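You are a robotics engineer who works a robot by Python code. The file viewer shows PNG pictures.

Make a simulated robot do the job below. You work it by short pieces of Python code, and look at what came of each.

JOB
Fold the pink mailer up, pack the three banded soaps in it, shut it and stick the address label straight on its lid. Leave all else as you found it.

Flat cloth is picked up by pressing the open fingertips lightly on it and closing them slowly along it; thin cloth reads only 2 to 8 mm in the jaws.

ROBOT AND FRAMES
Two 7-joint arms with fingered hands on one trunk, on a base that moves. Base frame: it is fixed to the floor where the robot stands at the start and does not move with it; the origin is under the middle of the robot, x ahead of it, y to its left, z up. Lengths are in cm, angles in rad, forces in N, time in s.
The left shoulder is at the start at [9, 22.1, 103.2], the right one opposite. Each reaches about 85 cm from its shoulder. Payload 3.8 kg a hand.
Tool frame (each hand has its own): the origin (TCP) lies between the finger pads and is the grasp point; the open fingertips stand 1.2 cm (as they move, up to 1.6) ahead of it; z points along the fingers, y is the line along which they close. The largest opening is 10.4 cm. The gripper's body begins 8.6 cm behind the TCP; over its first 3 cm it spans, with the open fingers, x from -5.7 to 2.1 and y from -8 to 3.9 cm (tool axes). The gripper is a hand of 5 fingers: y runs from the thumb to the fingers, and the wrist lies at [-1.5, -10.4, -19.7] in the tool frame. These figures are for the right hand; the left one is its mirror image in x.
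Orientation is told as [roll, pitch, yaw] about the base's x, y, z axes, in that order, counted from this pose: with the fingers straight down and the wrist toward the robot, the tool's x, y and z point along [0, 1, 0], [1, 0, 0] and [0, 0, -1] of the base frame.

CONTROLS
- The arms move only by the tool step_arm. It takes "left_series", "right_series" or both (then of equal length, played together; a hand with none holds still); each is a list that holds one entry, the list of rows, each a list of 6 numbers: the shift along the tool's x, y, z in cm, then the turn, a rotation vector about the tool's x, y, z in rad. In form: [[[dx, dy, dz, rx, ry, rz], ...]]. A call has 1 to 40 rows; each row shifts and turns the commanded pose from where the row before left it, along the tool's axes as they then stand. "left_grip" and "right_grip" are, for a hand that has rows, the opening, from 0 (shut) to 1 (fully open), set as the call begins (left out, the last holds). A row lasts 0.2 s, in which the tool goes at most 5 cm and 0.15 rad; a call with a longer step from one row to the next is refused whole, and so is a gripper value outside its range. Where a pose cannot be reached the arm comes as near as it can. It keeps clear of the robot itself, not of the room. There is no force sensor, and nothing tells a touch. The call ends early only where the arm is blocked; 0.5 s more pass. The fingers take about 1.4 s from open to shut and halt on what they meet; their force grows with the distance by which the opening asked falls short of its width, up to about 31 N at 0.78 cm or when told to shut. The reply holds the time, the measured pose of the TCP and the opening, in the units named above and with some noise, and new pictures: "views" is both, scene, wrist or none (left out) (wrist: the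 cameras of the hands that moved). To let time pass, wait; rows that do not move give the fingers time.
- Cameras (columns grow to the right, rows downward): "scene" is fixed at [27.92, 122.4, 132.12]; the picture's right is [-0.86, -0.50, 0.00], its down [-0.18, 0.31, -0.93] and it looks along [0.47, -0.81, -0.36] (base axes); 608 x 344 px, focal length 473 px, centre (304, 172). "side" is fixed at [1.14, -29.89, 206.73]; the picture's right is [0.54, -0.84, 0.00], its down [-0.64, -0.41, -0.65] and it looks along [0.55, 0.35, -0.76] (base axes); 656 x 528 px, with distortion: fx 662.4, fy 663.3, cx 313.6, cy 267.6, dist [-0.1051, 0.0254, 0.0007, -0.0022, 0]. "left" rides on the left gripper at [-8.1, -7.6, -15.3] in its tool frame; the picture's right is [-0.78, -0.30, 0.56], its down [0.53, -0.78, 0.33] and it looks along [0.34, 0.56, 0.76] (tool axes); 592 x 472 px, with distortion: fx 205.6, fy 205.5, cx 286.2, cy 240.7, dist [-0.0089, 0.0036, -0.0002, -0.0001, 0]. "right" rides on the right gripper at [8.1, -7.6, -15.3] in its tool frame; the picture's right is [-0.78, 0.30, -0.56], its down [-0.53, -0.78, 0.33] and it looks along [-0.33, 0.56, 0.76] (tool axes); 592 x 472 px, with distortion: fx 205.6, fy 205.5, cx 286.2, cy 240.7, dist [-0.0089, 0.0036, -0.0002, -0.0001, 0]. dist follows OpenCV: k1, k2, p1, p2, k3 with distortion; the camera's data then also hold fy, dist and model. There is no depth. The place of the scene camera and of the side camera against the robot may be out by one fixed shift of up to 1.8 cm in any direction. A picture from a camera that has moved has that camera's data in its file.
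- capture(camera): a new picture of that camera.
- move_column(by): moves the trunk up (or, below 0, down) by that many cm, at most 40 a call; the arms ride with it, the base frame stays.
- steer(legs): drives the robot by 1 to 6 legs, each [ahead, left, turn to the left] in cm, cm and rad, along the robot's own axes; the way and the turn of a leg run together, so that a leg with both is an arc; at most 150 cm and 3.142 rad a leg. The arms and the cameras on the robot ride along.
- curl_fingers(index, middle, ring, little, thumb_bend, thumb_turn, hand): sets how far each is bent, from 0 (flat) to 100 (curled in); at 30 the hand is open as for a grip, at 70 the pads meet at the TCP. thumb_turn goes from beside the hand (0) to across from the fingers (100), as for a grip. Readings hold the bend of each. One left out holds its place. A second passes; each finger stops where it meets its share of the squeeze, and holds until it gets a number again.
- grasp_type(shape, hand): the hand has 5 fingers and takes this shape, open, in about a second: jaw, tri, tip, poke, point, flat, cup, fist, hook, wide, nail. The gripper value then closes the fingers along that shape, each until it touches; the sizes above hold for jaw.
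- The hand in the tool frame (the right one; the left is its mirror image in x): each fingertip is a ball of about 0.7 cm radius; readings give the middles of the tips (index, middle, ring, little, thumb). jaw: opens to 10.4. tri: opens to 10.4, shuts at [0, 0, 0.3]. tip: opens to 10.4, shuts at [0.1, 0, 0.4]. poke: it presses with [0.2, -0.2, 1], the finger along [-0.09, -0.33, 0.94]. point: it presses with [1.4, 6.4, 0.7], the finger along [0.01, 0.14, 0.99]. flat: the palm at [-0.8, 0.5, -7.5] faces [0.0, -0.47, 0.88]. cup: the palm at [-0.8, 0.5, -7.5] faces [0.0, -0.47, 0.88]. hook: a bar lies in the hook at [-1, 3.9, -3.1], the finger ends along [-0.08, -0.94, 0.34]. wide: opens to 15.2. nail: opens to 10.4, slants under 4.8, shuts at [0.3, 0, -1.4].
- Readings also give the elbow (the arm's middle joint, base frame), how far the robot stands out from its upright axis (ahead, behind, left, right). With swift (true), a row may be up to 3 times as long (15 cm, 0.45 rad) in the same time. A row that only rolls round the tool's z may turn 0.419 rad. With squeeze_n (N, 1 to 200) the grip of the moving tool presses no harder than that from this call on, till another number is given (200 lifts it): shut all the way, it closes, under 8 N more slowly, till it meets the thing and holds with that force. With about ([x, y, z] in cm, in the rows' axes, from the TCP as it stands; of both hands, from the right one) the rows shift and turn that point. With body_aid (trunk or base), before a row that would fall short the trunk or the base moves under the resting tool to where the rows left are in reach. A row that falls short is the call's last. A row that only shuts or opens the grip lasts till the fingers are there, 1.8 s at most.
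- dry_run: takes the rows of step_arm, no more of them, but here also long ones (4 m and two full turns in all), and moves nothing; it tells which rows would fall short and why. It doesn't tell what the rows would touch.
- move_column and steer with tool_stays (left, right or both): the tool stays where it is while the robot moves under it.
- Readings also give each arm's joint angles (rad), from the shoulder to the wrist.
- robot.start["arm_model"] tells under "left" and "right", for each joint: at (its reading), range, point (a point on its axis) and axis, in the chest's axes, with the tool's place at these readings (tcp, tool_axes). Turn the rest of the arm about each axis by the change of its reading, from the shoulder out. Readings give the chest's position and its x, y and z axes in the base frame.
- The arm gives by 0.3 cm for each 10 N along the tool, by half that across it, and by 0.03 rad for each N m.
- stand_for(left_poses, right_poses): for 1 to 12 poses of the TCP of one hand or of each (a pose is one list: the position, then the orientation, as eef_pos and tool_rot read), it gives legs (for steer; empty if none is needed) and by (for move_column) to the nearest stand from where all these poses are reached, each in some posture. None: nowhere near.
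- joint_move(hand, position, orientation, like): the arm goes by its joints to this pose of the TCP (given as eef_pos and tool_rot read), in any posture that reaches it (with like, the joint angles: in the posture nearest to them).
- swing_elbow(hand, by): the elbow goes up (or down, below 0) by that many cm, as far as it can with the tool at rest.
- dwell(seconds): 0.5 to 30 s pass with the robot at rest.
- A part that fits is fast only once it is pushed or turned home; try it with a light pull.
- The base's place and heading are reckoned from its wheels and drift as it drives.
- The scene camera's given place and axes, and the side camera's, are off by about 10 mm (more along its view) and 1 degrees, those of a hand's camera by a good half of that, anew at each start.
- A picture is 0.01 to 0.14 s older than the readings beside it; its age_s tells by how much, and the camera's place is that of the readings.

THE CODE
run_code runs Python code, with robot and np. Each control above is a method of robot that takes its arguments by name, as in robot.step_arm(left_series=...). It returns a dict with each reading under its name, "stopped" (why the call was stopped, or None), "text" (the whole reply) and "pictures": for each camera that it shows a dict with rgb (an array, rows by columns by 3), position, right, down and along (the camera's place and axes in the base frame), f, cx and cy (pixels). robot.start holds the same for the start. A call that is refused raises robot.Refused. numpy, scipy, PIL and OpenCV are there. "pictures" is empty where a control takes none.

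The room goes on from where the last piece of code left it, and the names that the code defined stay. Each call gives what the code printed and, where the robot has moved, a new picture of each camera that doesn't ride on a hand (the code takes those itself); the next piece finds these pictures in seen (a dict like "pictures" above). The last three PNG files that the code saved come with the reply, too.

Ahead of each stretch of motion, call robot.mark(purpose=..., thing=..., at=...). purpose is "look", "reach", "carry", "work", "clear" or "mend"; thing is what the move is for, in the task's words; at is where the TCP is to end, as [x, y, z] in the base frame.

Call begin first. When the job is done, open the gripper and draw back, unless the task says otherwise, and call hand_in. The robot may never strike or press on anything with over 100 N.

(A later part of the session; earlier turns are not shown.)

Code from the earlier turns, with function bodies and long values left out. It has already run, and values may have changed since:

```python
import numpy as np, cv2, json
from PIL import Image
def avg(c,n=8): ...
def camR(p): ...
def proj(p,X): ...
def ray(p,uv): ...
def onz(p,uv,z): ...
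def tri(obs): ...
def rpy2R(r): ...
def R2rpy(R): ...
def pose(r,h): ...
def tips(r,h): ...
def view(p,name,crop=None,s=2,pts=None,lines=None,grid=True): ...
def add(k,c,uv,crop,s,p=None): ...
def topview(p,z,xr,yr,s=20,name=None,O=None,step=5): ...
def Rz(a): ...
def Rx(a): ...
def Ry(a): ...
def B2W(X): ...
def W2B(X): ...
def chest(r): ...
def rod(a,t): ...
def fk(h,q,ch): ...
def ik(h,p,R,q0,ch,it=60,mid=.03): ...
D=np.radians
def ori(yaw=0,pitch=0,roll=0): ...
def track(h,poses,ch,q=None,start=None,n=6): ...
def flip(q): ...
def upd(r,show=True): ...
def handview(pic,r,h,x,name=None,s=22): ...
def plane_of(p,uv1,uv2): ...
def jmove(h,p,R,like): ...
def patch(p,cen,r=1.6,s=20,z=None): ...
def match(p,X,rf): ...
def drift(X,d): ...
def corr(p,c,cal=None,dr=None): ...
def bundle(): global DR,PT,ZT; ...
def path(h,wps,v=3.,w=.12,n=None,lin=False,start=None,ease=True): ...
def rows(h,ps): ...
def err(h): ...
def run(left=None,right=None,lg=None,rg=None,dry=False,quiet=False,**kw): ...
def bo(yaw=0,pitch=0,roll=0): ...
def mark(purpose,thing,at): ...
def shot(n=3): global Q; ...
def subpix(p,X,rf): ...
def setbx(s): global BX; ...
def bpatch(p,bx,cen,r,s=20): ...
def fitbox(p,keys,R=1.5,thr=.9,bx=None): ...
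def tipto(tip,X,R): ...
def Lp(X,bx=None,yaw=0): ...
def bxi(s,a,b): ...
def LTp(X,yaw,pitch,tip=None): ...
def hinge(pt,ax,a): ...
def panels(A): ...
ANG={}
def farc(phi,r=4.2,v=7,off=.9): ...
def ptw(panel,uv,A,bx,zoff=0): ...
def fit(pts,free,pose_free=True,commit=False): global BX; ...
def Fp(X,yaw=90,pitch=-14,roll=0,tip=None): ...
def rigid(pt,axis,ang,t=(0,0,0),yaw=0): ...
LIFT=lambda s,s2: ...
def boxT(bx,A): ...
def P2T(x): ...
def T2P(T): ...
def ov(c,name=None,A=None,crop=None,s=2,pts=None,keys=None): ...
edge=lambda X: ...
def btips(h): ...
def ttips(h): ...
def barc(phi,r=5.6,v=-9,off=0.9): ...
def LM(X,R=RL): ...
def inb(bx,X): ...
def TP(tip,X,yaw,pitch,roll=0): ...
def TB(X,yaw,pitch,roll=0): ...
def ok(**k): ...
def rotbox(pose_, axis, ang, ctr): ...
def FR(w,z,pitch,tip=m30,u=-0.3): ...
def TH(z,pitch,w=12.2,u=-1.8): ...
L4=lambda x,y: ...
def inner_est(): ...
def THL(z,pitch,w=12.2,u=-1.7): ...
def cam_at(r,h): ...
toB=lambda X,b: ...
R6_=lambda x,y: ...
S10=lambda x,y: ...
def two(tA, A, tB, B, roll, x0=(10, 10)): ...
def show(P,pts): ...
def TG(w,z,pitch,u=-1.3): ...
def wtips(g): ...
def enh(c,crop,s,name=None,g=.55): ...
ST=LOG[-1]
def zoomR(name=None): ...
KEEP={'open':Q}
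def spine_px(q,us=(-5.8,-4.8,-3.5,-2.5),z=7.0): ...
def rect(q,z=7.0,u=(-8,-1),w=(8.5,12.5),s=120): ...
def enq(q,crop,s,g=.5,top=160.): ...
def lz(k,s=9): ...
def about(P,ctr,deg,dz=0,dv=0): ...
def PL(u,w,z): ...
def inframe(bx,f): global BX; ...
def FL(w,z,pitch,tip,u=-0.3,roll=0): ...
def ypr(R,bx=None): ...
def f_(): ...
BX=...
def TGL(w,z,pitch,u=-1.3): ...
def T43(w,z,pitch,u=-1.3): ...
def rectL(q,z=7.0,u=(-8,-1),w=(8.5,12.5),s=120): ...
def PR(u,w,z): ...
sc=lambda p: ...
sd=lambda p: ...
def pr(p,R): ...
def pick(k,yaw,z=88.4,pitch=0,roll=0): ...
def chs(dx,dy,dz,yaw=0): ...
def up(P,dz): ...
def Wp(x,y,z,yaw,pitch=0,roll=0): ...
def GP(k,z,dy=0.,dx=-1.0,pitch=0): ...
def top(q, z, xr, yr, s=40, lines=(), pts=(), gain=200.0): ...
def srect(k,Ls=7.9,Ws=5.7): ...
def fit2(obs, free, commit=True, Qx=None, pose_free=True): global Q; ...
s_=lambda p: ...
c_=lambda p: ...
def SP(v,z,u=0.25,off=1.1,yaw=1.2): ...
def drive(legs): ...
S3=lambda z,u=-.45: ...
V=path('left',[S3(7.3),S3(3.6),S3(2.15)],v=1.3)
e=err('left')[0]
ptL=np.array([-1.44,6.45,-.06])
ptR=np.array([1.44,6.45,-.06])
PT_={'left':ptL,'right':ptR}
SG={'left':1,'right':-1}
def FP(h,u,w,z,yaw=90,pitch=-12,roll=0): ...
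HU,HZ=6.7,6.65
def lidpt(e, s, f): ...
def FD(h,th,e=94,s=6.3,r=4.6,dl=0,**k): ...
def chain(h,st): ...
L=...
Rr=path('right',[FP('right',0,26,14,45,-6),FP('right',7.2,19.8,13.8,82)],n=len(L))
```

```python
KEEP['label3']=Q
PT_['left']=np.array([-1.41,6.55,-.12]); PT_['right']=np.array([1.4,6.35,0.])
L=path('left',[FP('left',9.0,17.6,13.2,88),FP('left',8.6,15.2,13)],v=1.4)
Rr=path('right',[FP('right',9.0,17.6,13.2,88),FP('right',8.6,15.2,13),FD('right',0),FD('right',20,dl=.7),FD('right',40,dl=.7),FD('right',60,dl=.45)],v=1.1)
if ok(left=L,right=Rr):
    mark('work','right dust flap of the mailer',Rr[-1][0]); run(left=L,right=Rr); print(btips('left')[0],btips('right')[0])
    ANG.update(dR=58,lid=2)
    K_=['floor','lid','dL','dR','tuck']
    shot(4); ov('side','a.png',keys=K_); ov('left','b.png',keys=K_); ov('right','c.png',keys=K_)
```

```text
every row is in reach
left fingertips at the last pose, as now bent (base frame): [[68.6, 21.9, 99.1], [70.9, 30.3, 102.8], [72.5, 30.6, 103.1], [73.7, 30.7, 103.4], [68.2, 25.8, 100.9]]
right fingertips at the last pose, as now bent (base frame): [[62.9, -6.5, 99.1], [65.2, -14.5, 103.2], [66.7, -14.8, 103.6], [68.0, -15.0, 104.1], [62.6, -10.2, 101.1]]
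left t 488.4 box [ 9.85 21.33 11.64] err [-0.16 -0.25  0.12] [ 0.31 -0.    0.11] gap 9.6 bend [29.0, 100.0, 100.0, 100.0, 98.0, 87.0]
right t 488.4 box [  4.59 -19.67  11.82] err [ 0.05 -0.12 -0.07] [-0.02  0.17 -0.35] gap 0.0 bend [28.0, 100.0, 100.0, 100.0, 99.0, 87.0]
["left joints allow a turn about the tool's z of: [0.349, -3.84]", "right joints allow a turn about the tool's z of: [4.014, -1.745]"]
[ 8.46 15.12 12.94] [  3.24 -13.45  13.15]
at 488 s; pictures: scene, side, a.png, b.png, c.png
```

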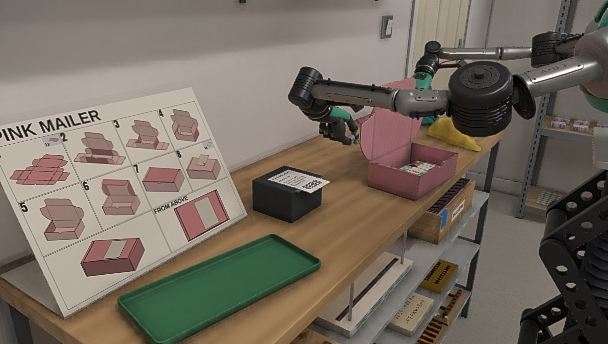

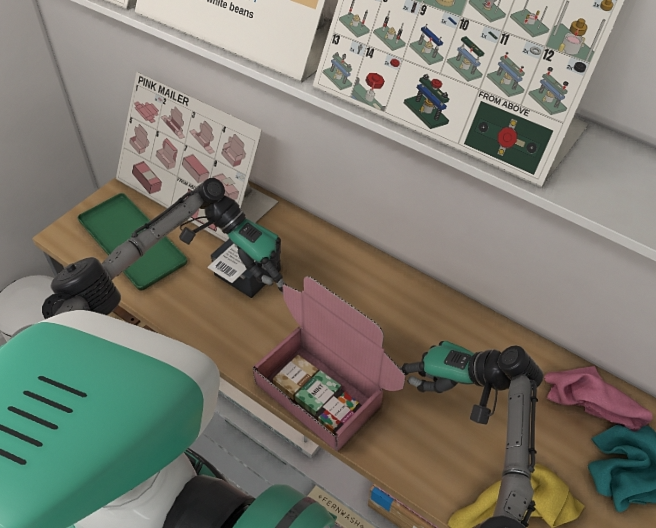

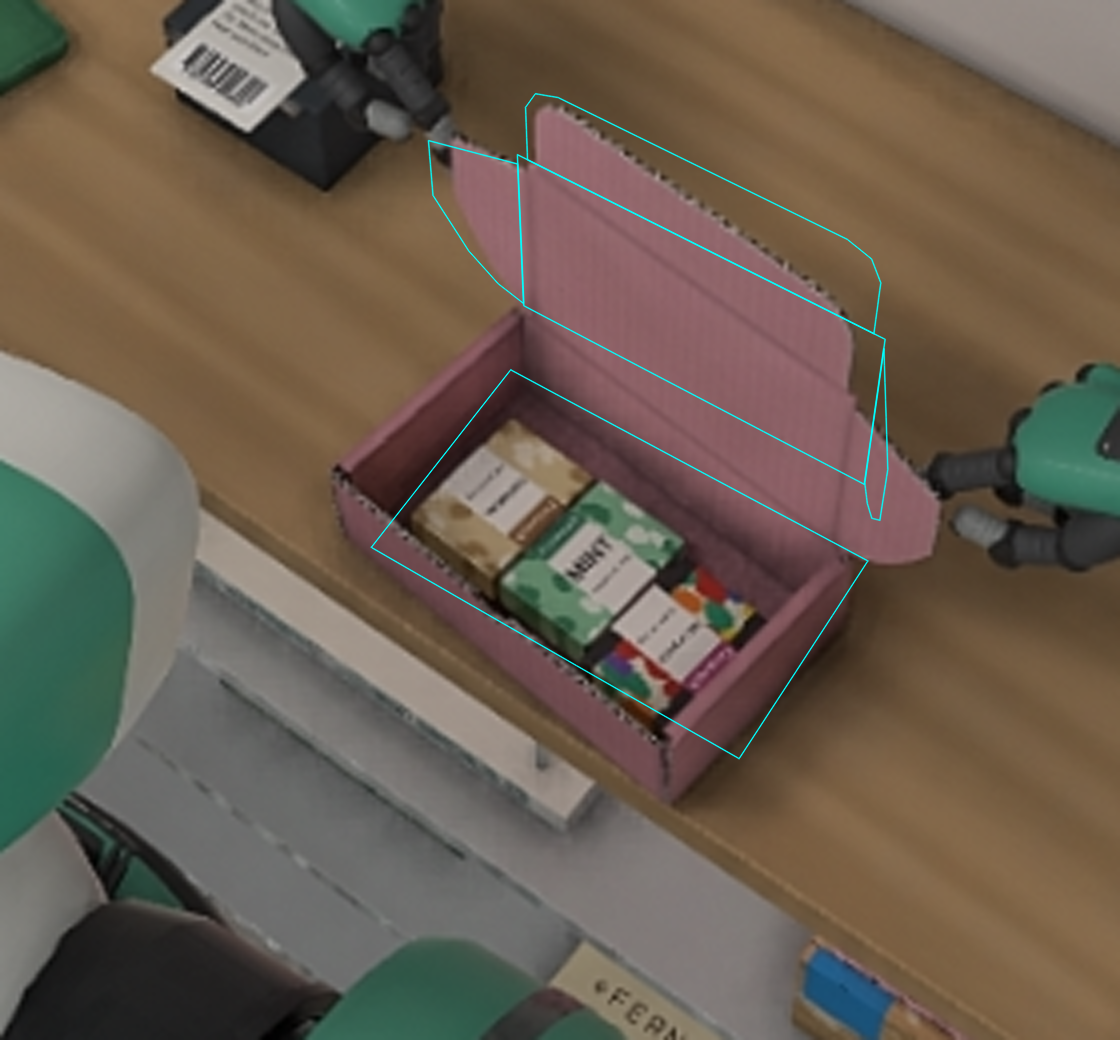

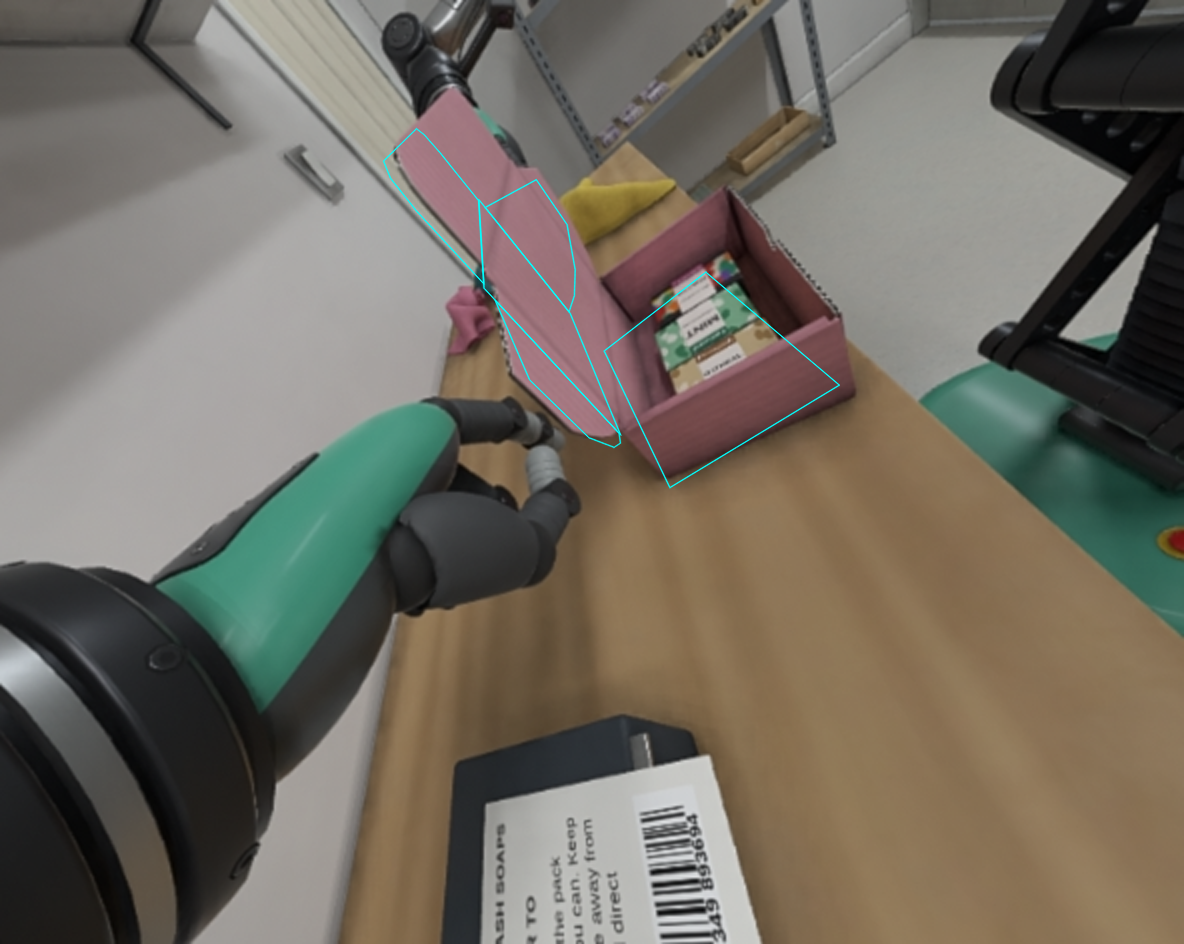

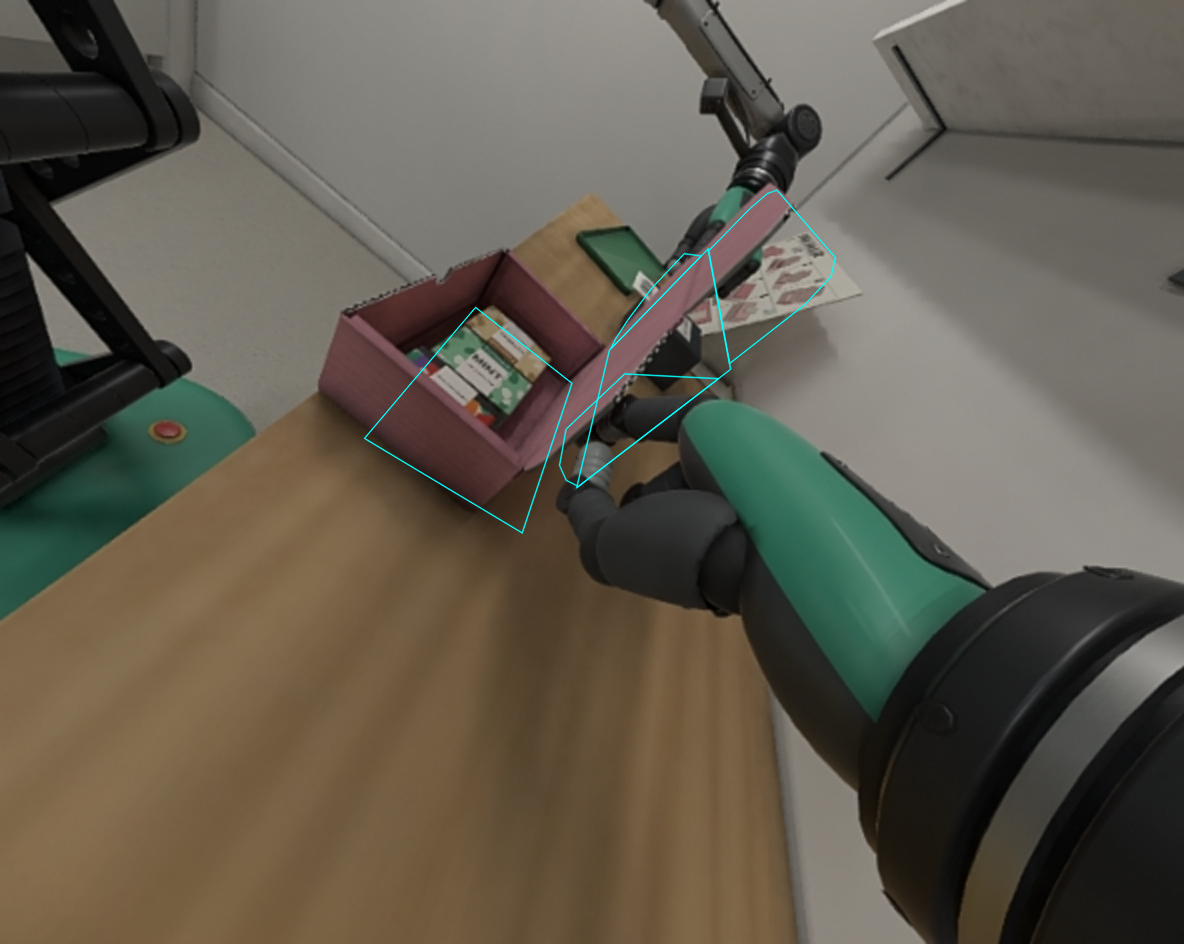

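```python
pts=[('side','dL',(23.4,15.8),(455,136)),('side','dR',(23.4,-15.8),(941,500)),('side','f',(-13.1,11),(338,478)),('side','f',(-13.1,-11),(662,740)),('side','floor',(-6.75,-11.3),(667,800)),('side','b',(13.1,-10.3),(838,552)),('side','lid',(25.95,-10.1),(850,393)),('side','lid',(25.95,10.1),(535,163)),
('left','floor',(-6.75,11.35),(856,393)),('left','floor',(6.75,11.35),(670,478)),('left','f',(-13.1,-11),(728,190)),('left','f',(-13.1,11),(838,313)),('right','floor',(-6.75,-11.35),(319,387)),('right','floor',(6.75,-11.35),(484,507)),('right','f',(-13.1,11),(503,251)),('right','f',(-13.1,-11),(346,311))]
BX['th']=D(-10); BX['c']=BX['c']+[-2,.8,0]; ANG.update(dR=5,lid=2)
fit(pts,['f','b','lid','dR'],commit=True)
print([B2W([i*6.75,j*11.35,0])[:2].round(1) for i,j in((1,1),(1,-1),(-1,-1),(-1,1))]); print(btips('left')[0],btips('right')[0])
ov('side','a.png',keys=K_)
```

```text
[57.81  7.58 85.96] -9.99 {'f': np.float64(87.8), 'b': np.float64(87.8), 'lid': np.float64(-0.4), 'dR': np.float64(4.7)} res mm [1.  1.  1.  2.4 3.1 2.7 3.5 0.3 2.4 1.7 3.  1.8 1.5 6.2 3.1 3.3]
[array([66.4, 17.6]), array([62.5, -4.8]), array([49.2, -2.4]), array([53.1, 19.9])]
[ 7.99 16.2  12.94] [  7.63 -12.85  13.15]
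at 488 s; pictures: a.png
```

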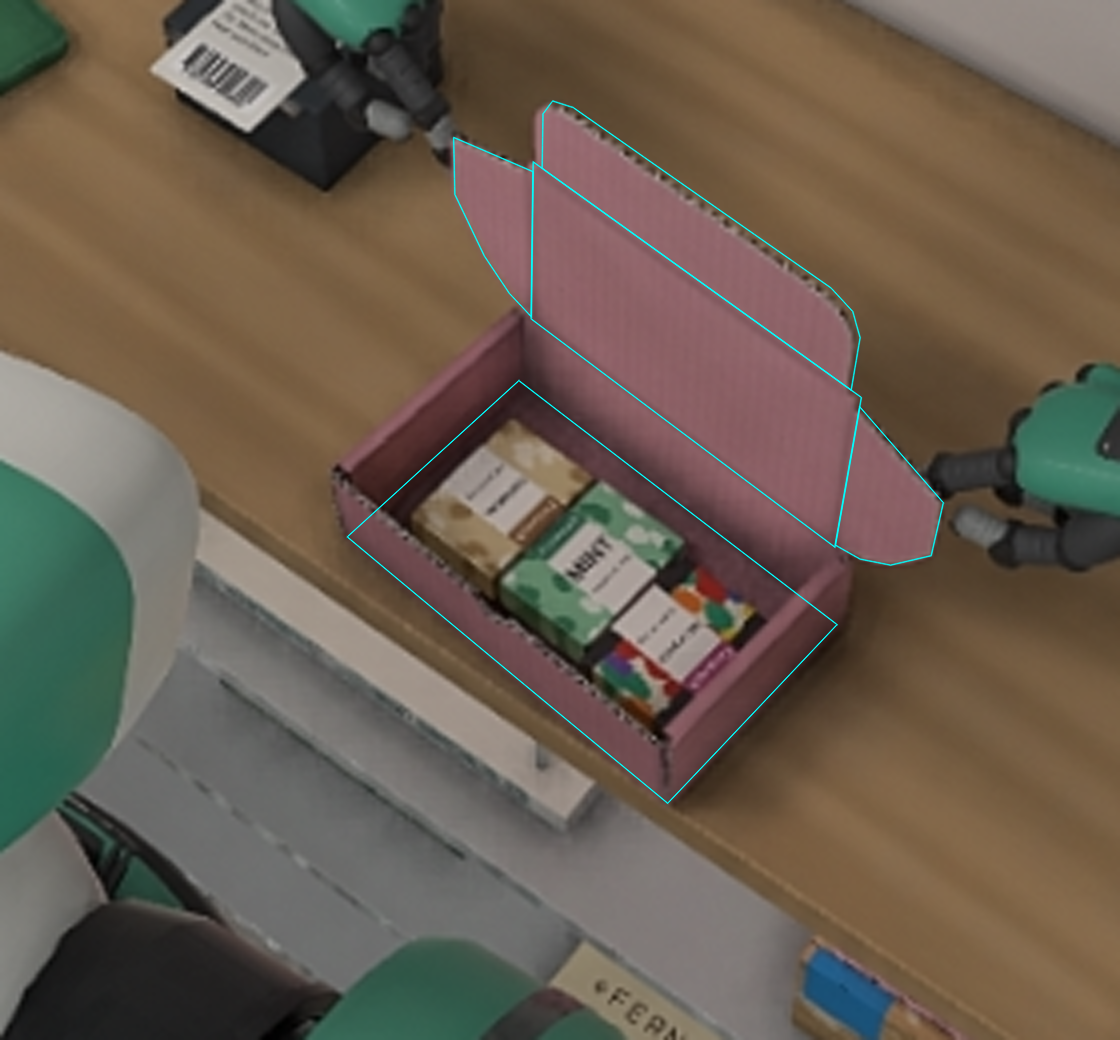

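```python
L=path('left',[FP('left',7.3,17.5,13,84),FP('left',3,17.2,12.3,70,-7),FP('left',-.5,13,10.2,50,-1),FP('left',-1,10.9,8.7,45,0)],v=2.2,w=.13)
if ok(left=L):
    mark('mend','left wall of the mailer, to hold it',FP('left',-1,10.9,7,45,0)[0]); run(left=L); print(btips('left')[0],ttips('left')[0])
    shot(4); Image.fromarray(rectL(Q['left'],z=6.95,u=(-8,8),w=(7,15),s=70)).save('a.png'); ov('left','b.png',keys=K_+['iL','oL'],pts=tips(ST,'left')[:1]); ov('side','c.png',keys=K_)
```

```text
every row is in reach
left fingertips at the last pose, as now bent (base frame): [[58.5, 18.5, 94.6], [56.4, 25.6, 100.4], [57.5, 26.7, 100.8], [58.5, 27.4, 101.3], [56.3, 20.9, 97.3]]
left t 490.9 box [-4.65 16.29  8.72] err [-0.05 -0.23  0.14] [-0.12 -0.23 -0.01] gap 9.6 bend [29.0, 100.0, 100.0, 100.0, 98.0, 87.0]
["left joints allow a turn about the tool's z of: [2.967, -2.793]"]
[-1.16 10.82  8.76] [-1.4   6.34 -0.02]
at 491 s; pictures: scene, side, a.png, b.png, c.png
```

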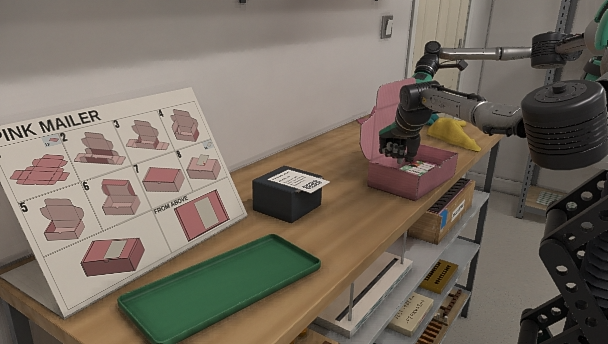

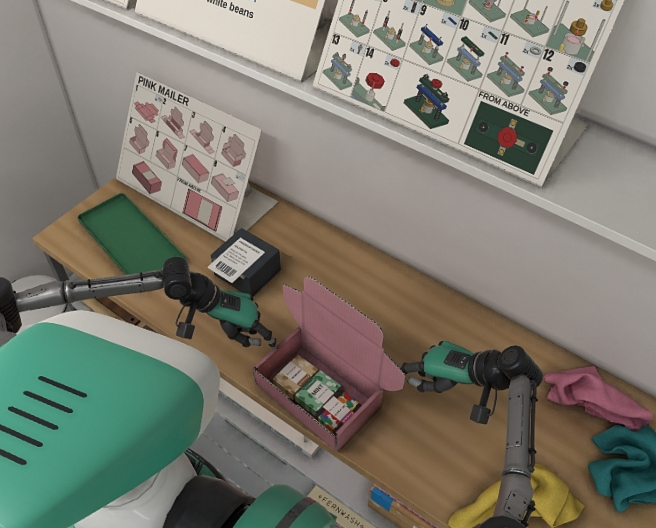

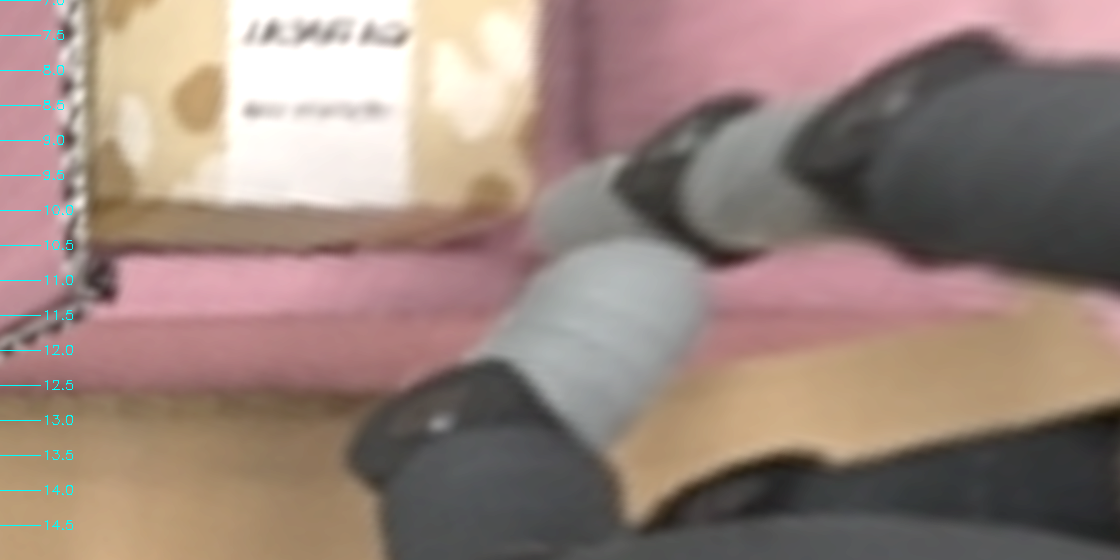

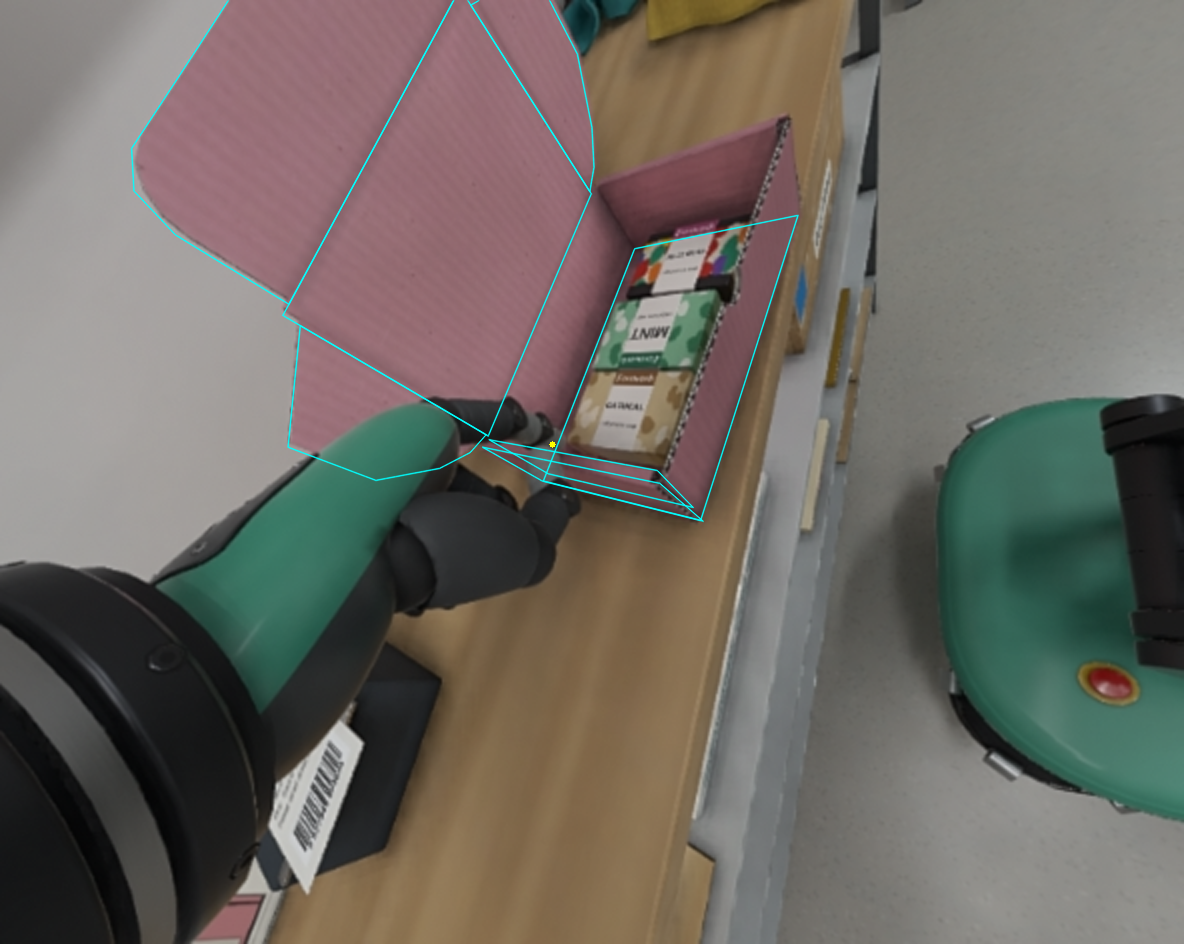

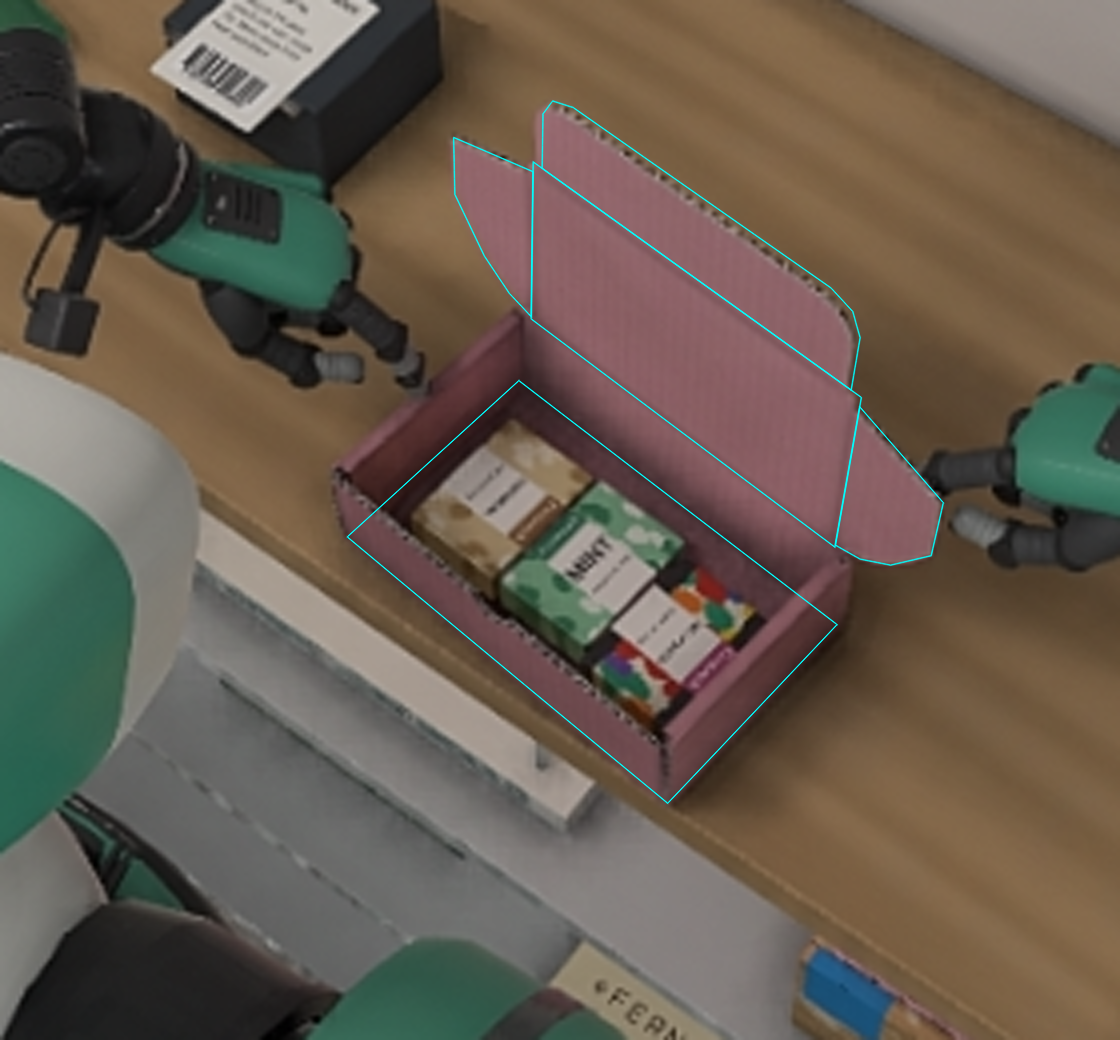

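```python
PT_['left']=np.array([-1.41,6.4,-.05])
L=path('left',[FP('left',-1,11.18,7.6,45,0),FP('left',-1,11.22,6.3,45,0)],v=.7)
Rr=path('right',[FP('right',8.0,14.8,13,92)],n=len(L))
mark('work','left wall of the mailer, to hold it',L[-1][0]); run(left=L,right=Rr); print(btips('left')[0],btips('right')[0])
shot(4); Image.fromarray(rectL(Q['left'],z=6.95,u=(-8,8),w=(7,15),s=70)).save('a.png'); ov('right','b.png',keys=K_,pts=tips(ST,'right')[:1])
```

```text
left t 493.1 box [-4.37 16.41  6.97] err [ 0.09 -0.36  0.72] [-1.3  -1.05 -0.18] gap 0.02 bend [28.0, 100.0, 100.0, 100.0, 98.0, 87.0]
right t 493.1 box [  9.59 -21.16  11.62] err [-0.06 -0.19 -0.06] [-0.08  0.01  0.09] gap 9.6 bend [29.0, 100.0, 100.0, 100.0, 99.0, 87.0]
["left joints allow a turn about the tool's z of: [2.967, -1.92]", "right joints allow a turn about the tool's z of: [3.84, -1.92]"]
[-0.79 10.88  7.16] [  8.01 -15.14  12.87]
at 493 s; pictures: scene, side, a.png, b.png
```

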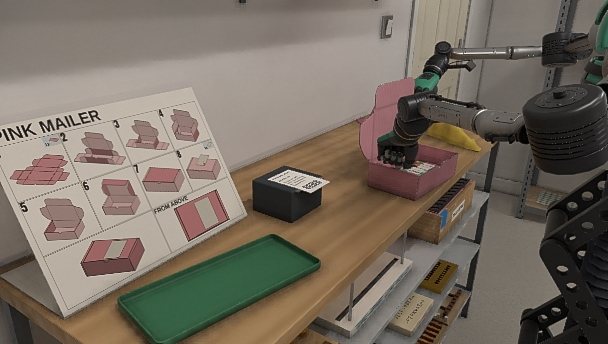

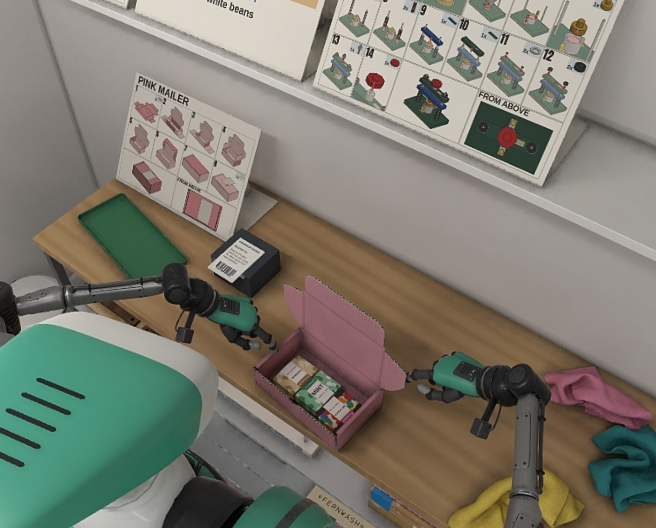

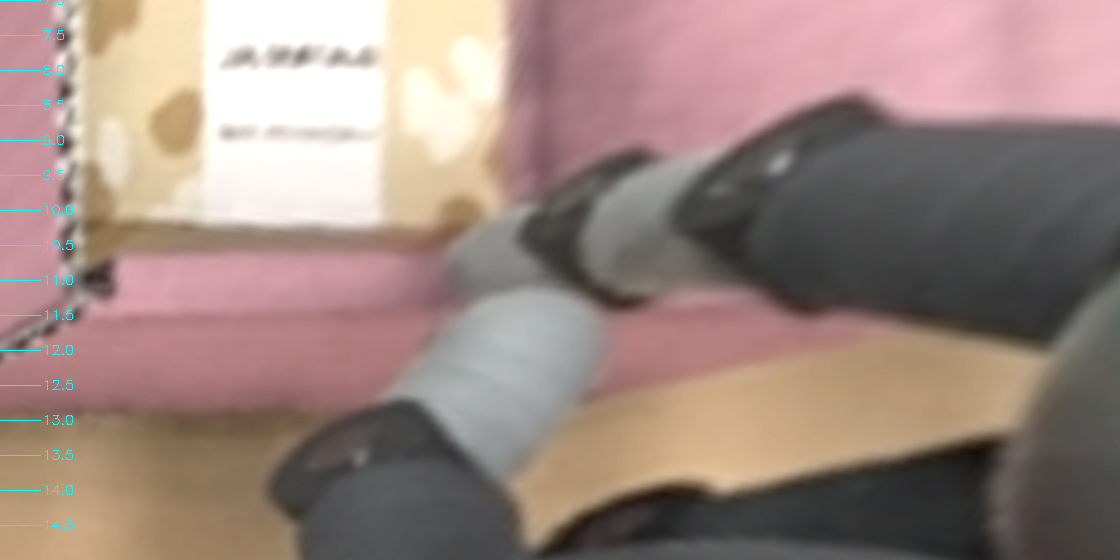

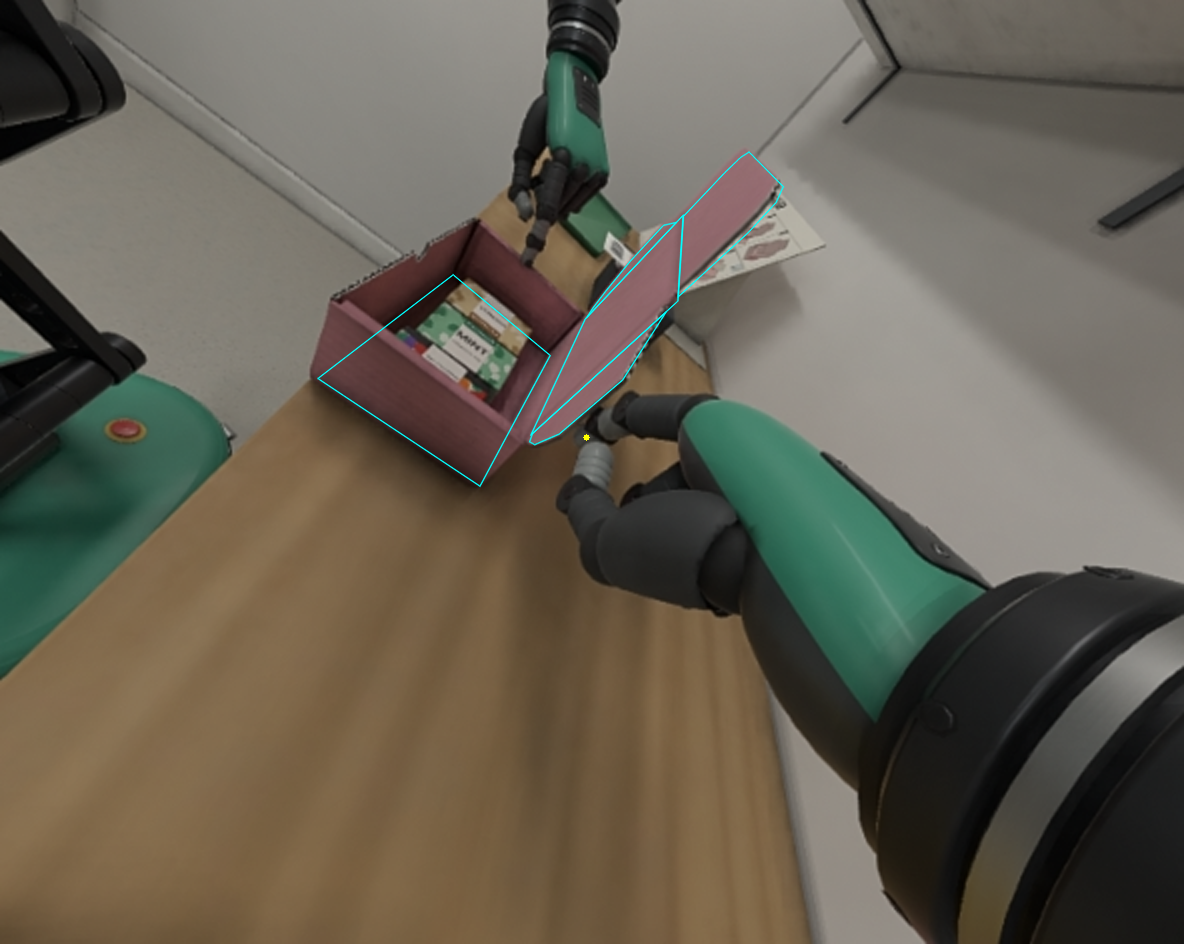

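```python
FR_=lambda th,**k: FD('right',th,**{**dict(e=92.5,r=4.4,yaw=95),**k})
Rr=path('right',[FR_(2),FR_(20,dl=.5),FR_(40,dl=.6),FR_(58,dl=.4)],v=.9)
if ok(right=Rr):
    mark('work','right dust flap of the mailer',Rr[-1][0]); run(right=Rr); print(btips('left')[0],btips('right')[0])
    ANG.update(dR=55,lid=4)
    shot(4); ov('side','a.png',keys=K_); ov('left','b.png',keys=K_); ov('right','c.png',keys=K_)
```

```text
every row is in reach
right fingertips at the last pose, as now bent (base frame): [[58.6, -6.4, 99.0], [60.2, -14.6, 103.1], [61.7, -15.0, 103.5], [63.0, -15.3, 104.0], [58.0, -10.0, 101.0]]
right t 495.0 box [  5.24 -19.81  11.88] err [-0.07 -0.39  0.1 ] [ 0.37 -0.03 -0.27] gap 9.6 bend [30.0, 100.0, 100.0, 100.0, 99.0, 87.0]
["right joints allow a turn about the tool's z of: [3.665, -2.094]"]
[-0.93 11.02  7.07] [  3.31 -14.06  13.24]
at 495 s; pictures: scene, side, a.png, b.png, c.png
```

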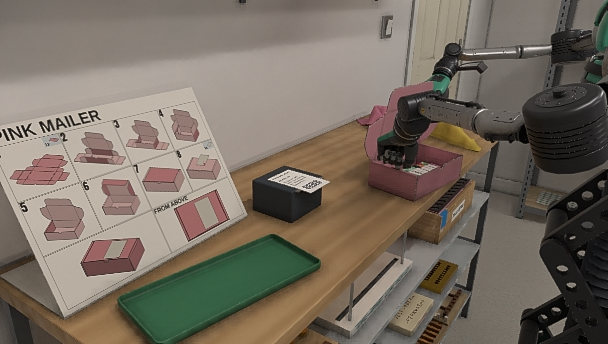

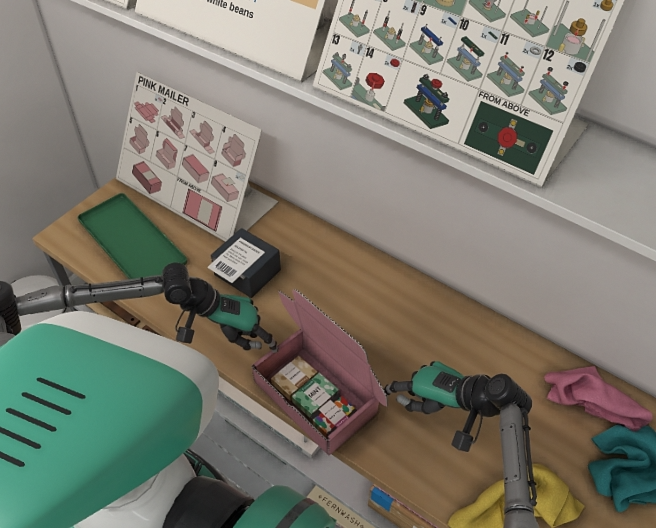

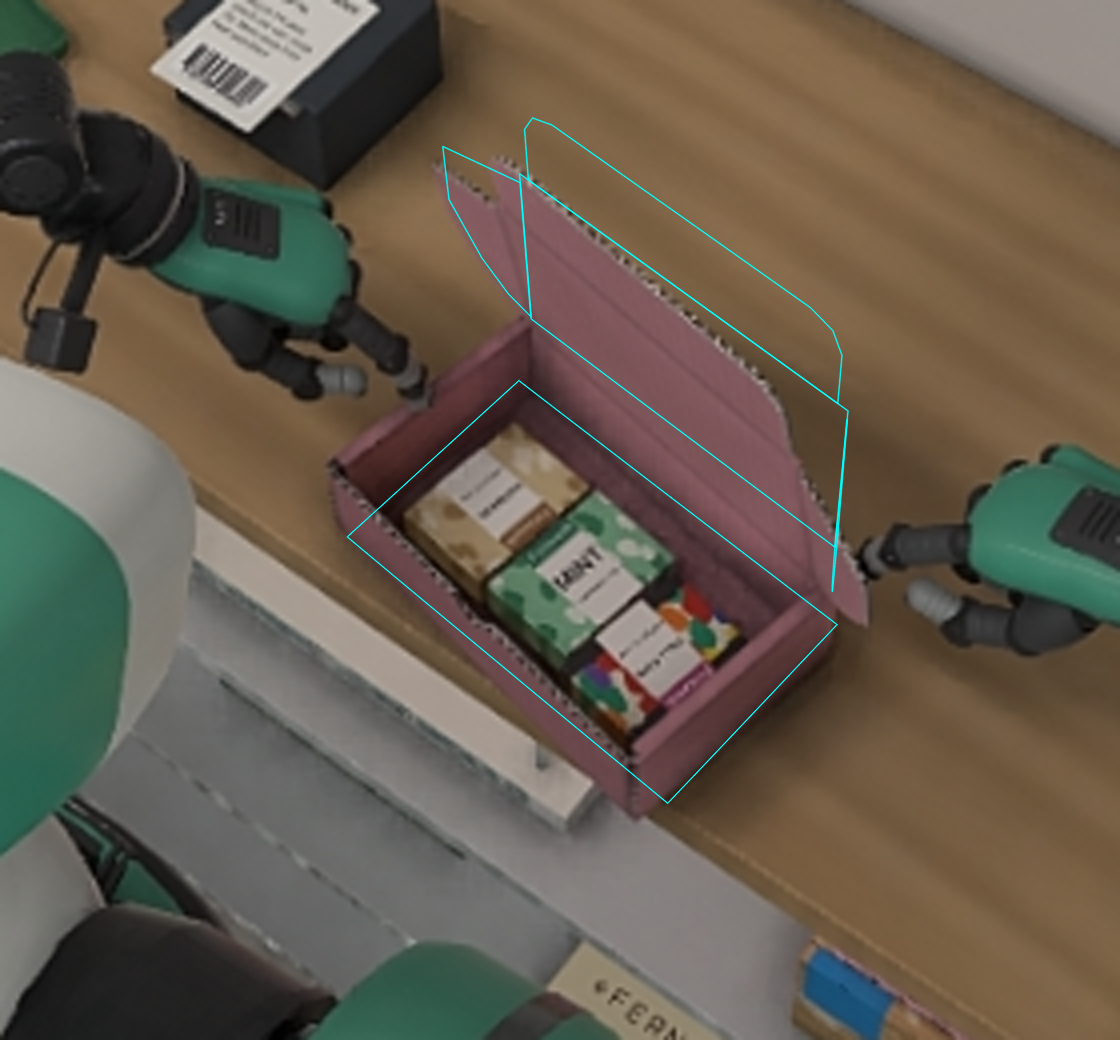

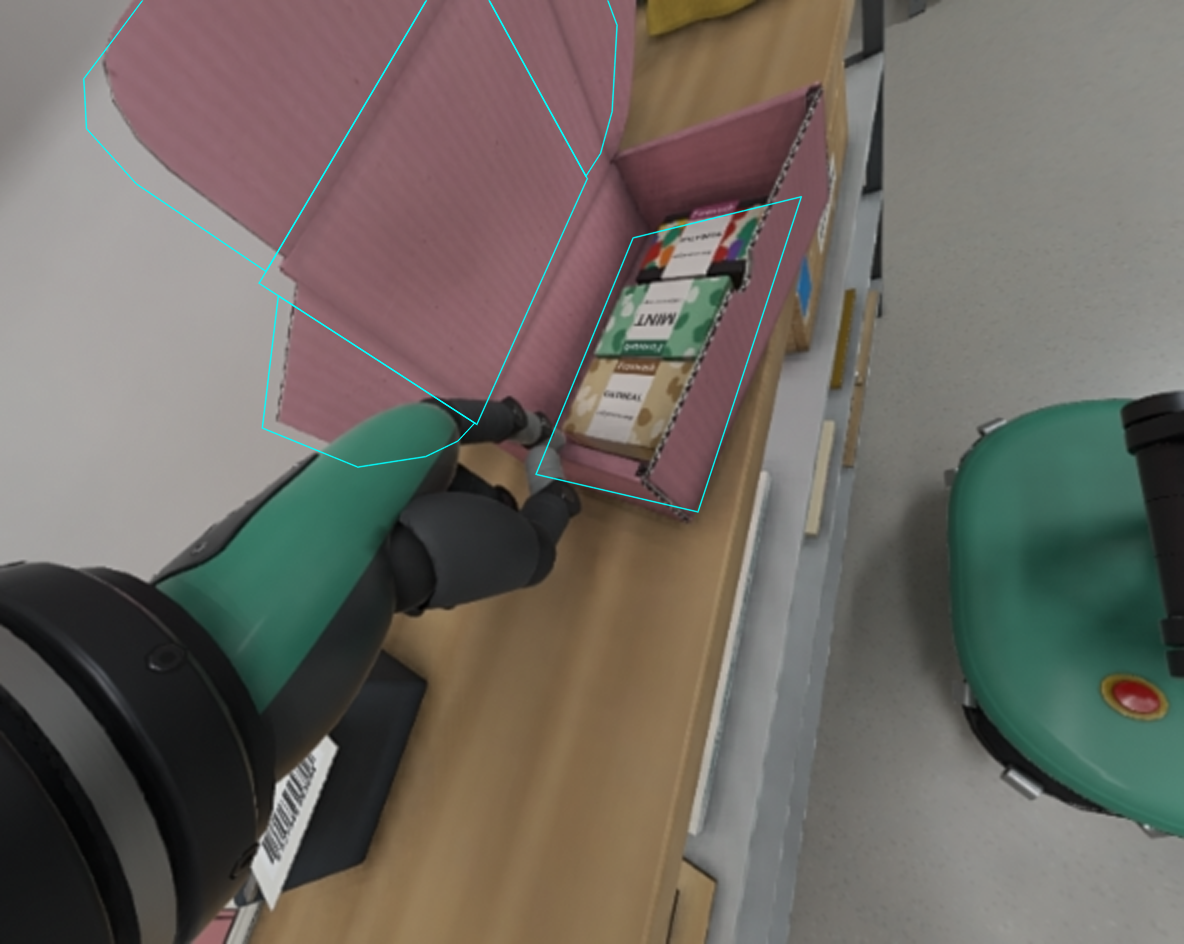

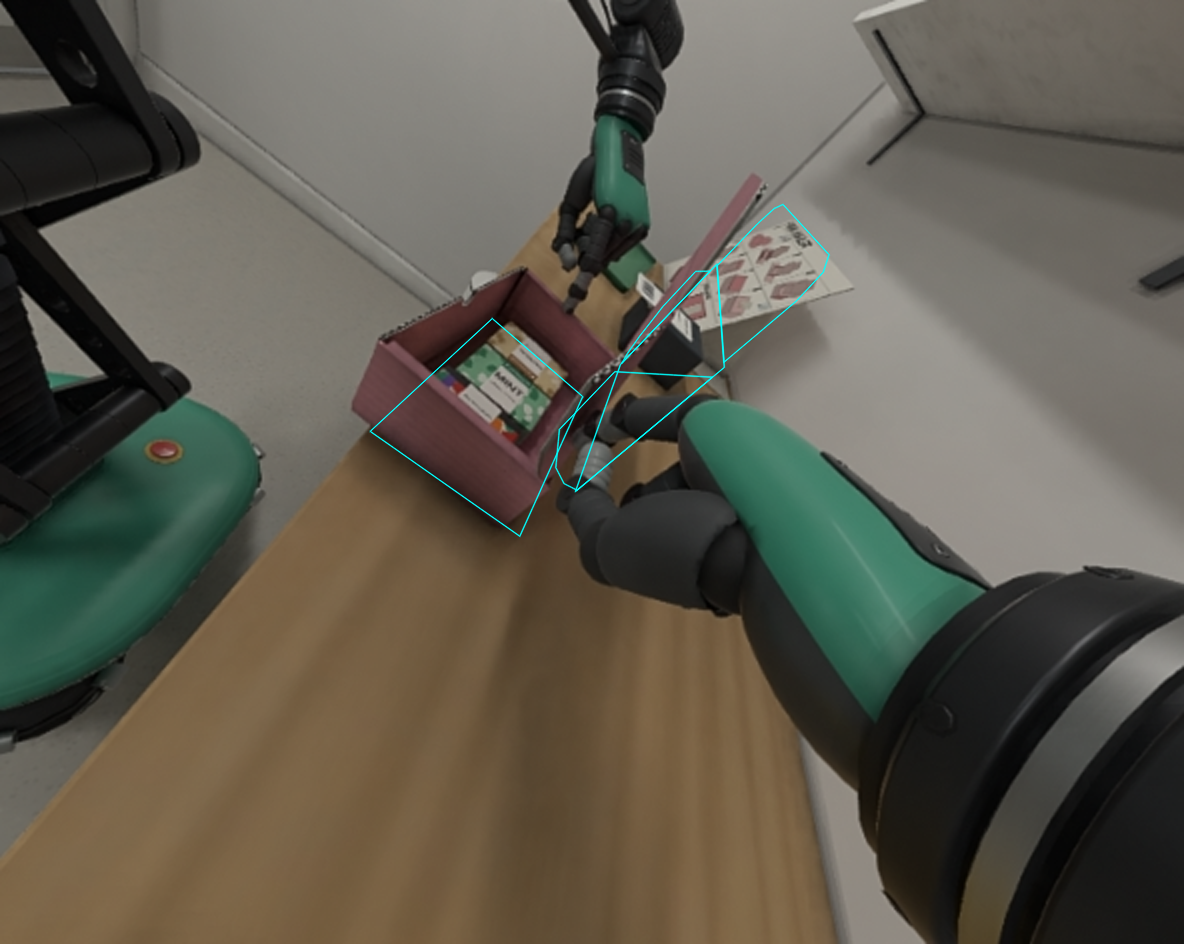

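```python
obs=[('side','dL',(23.4,15.8),(436,163)),('side','f',(-13.1,11),(333,467)),('side','f',(-13.1,-11),(628,760)),('side','floor',(-6.75,-11.3),(636,818)),
('left','f',(-13.1,-11),(818,88)),('left','floor',(-6.75,11.35),(690,519)),('left','dL',(23.4,15.8),(276,420)),('left','lid',(25.95,10.3),(279,266)),
('right','floor',(-6.75,-11.35),(352,409)),('right','floor',(6.75,-11.35),(508,524)),('right','f',(-13.1,11),(524,269)),('right','f',(-13.1,-11),(380,336))]
fit(obs,['f','b','lid','dR'][:3])
ANG['dR']=30
print(BX,np.degrees(BX['th']),ANG)
ov('side','a.png'); ov('left','b.png'); ov('right','c.png')
```

```text
[57.22  7.7  85.96] -15.02 {'f': np.float64(86.6), 'b': np.float64(93.8), 'lid': np.float64(3.8)} res mm [0.3 0.8 0.3 1.1 1.9 1.9 0.5 2.3 1.9 5.9 0.6 4.3]
{'c': array([57.81,  7.58, 85.96]), 'th': np.float64(-0.1743495840874023)} -9.98949532806941 {'f': np.float64(87.82699553354549), 'efR': np.float64(89.48227879553907), 'efL': 90, 'roll': 0, 'pitch': 0, 'dz': 0, 'b': np.float64(87.75835644988246), 'oL': 90, 'oR': 90, 'dR': 30, 'ebR': np.float64(86.76604819473826), 'lid': 4, 'iR': 180, 'ebL': np.float64(80.72135000443461), 'iL': 180}
at 495 s; pictures: a.png, b.png, c.png
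```

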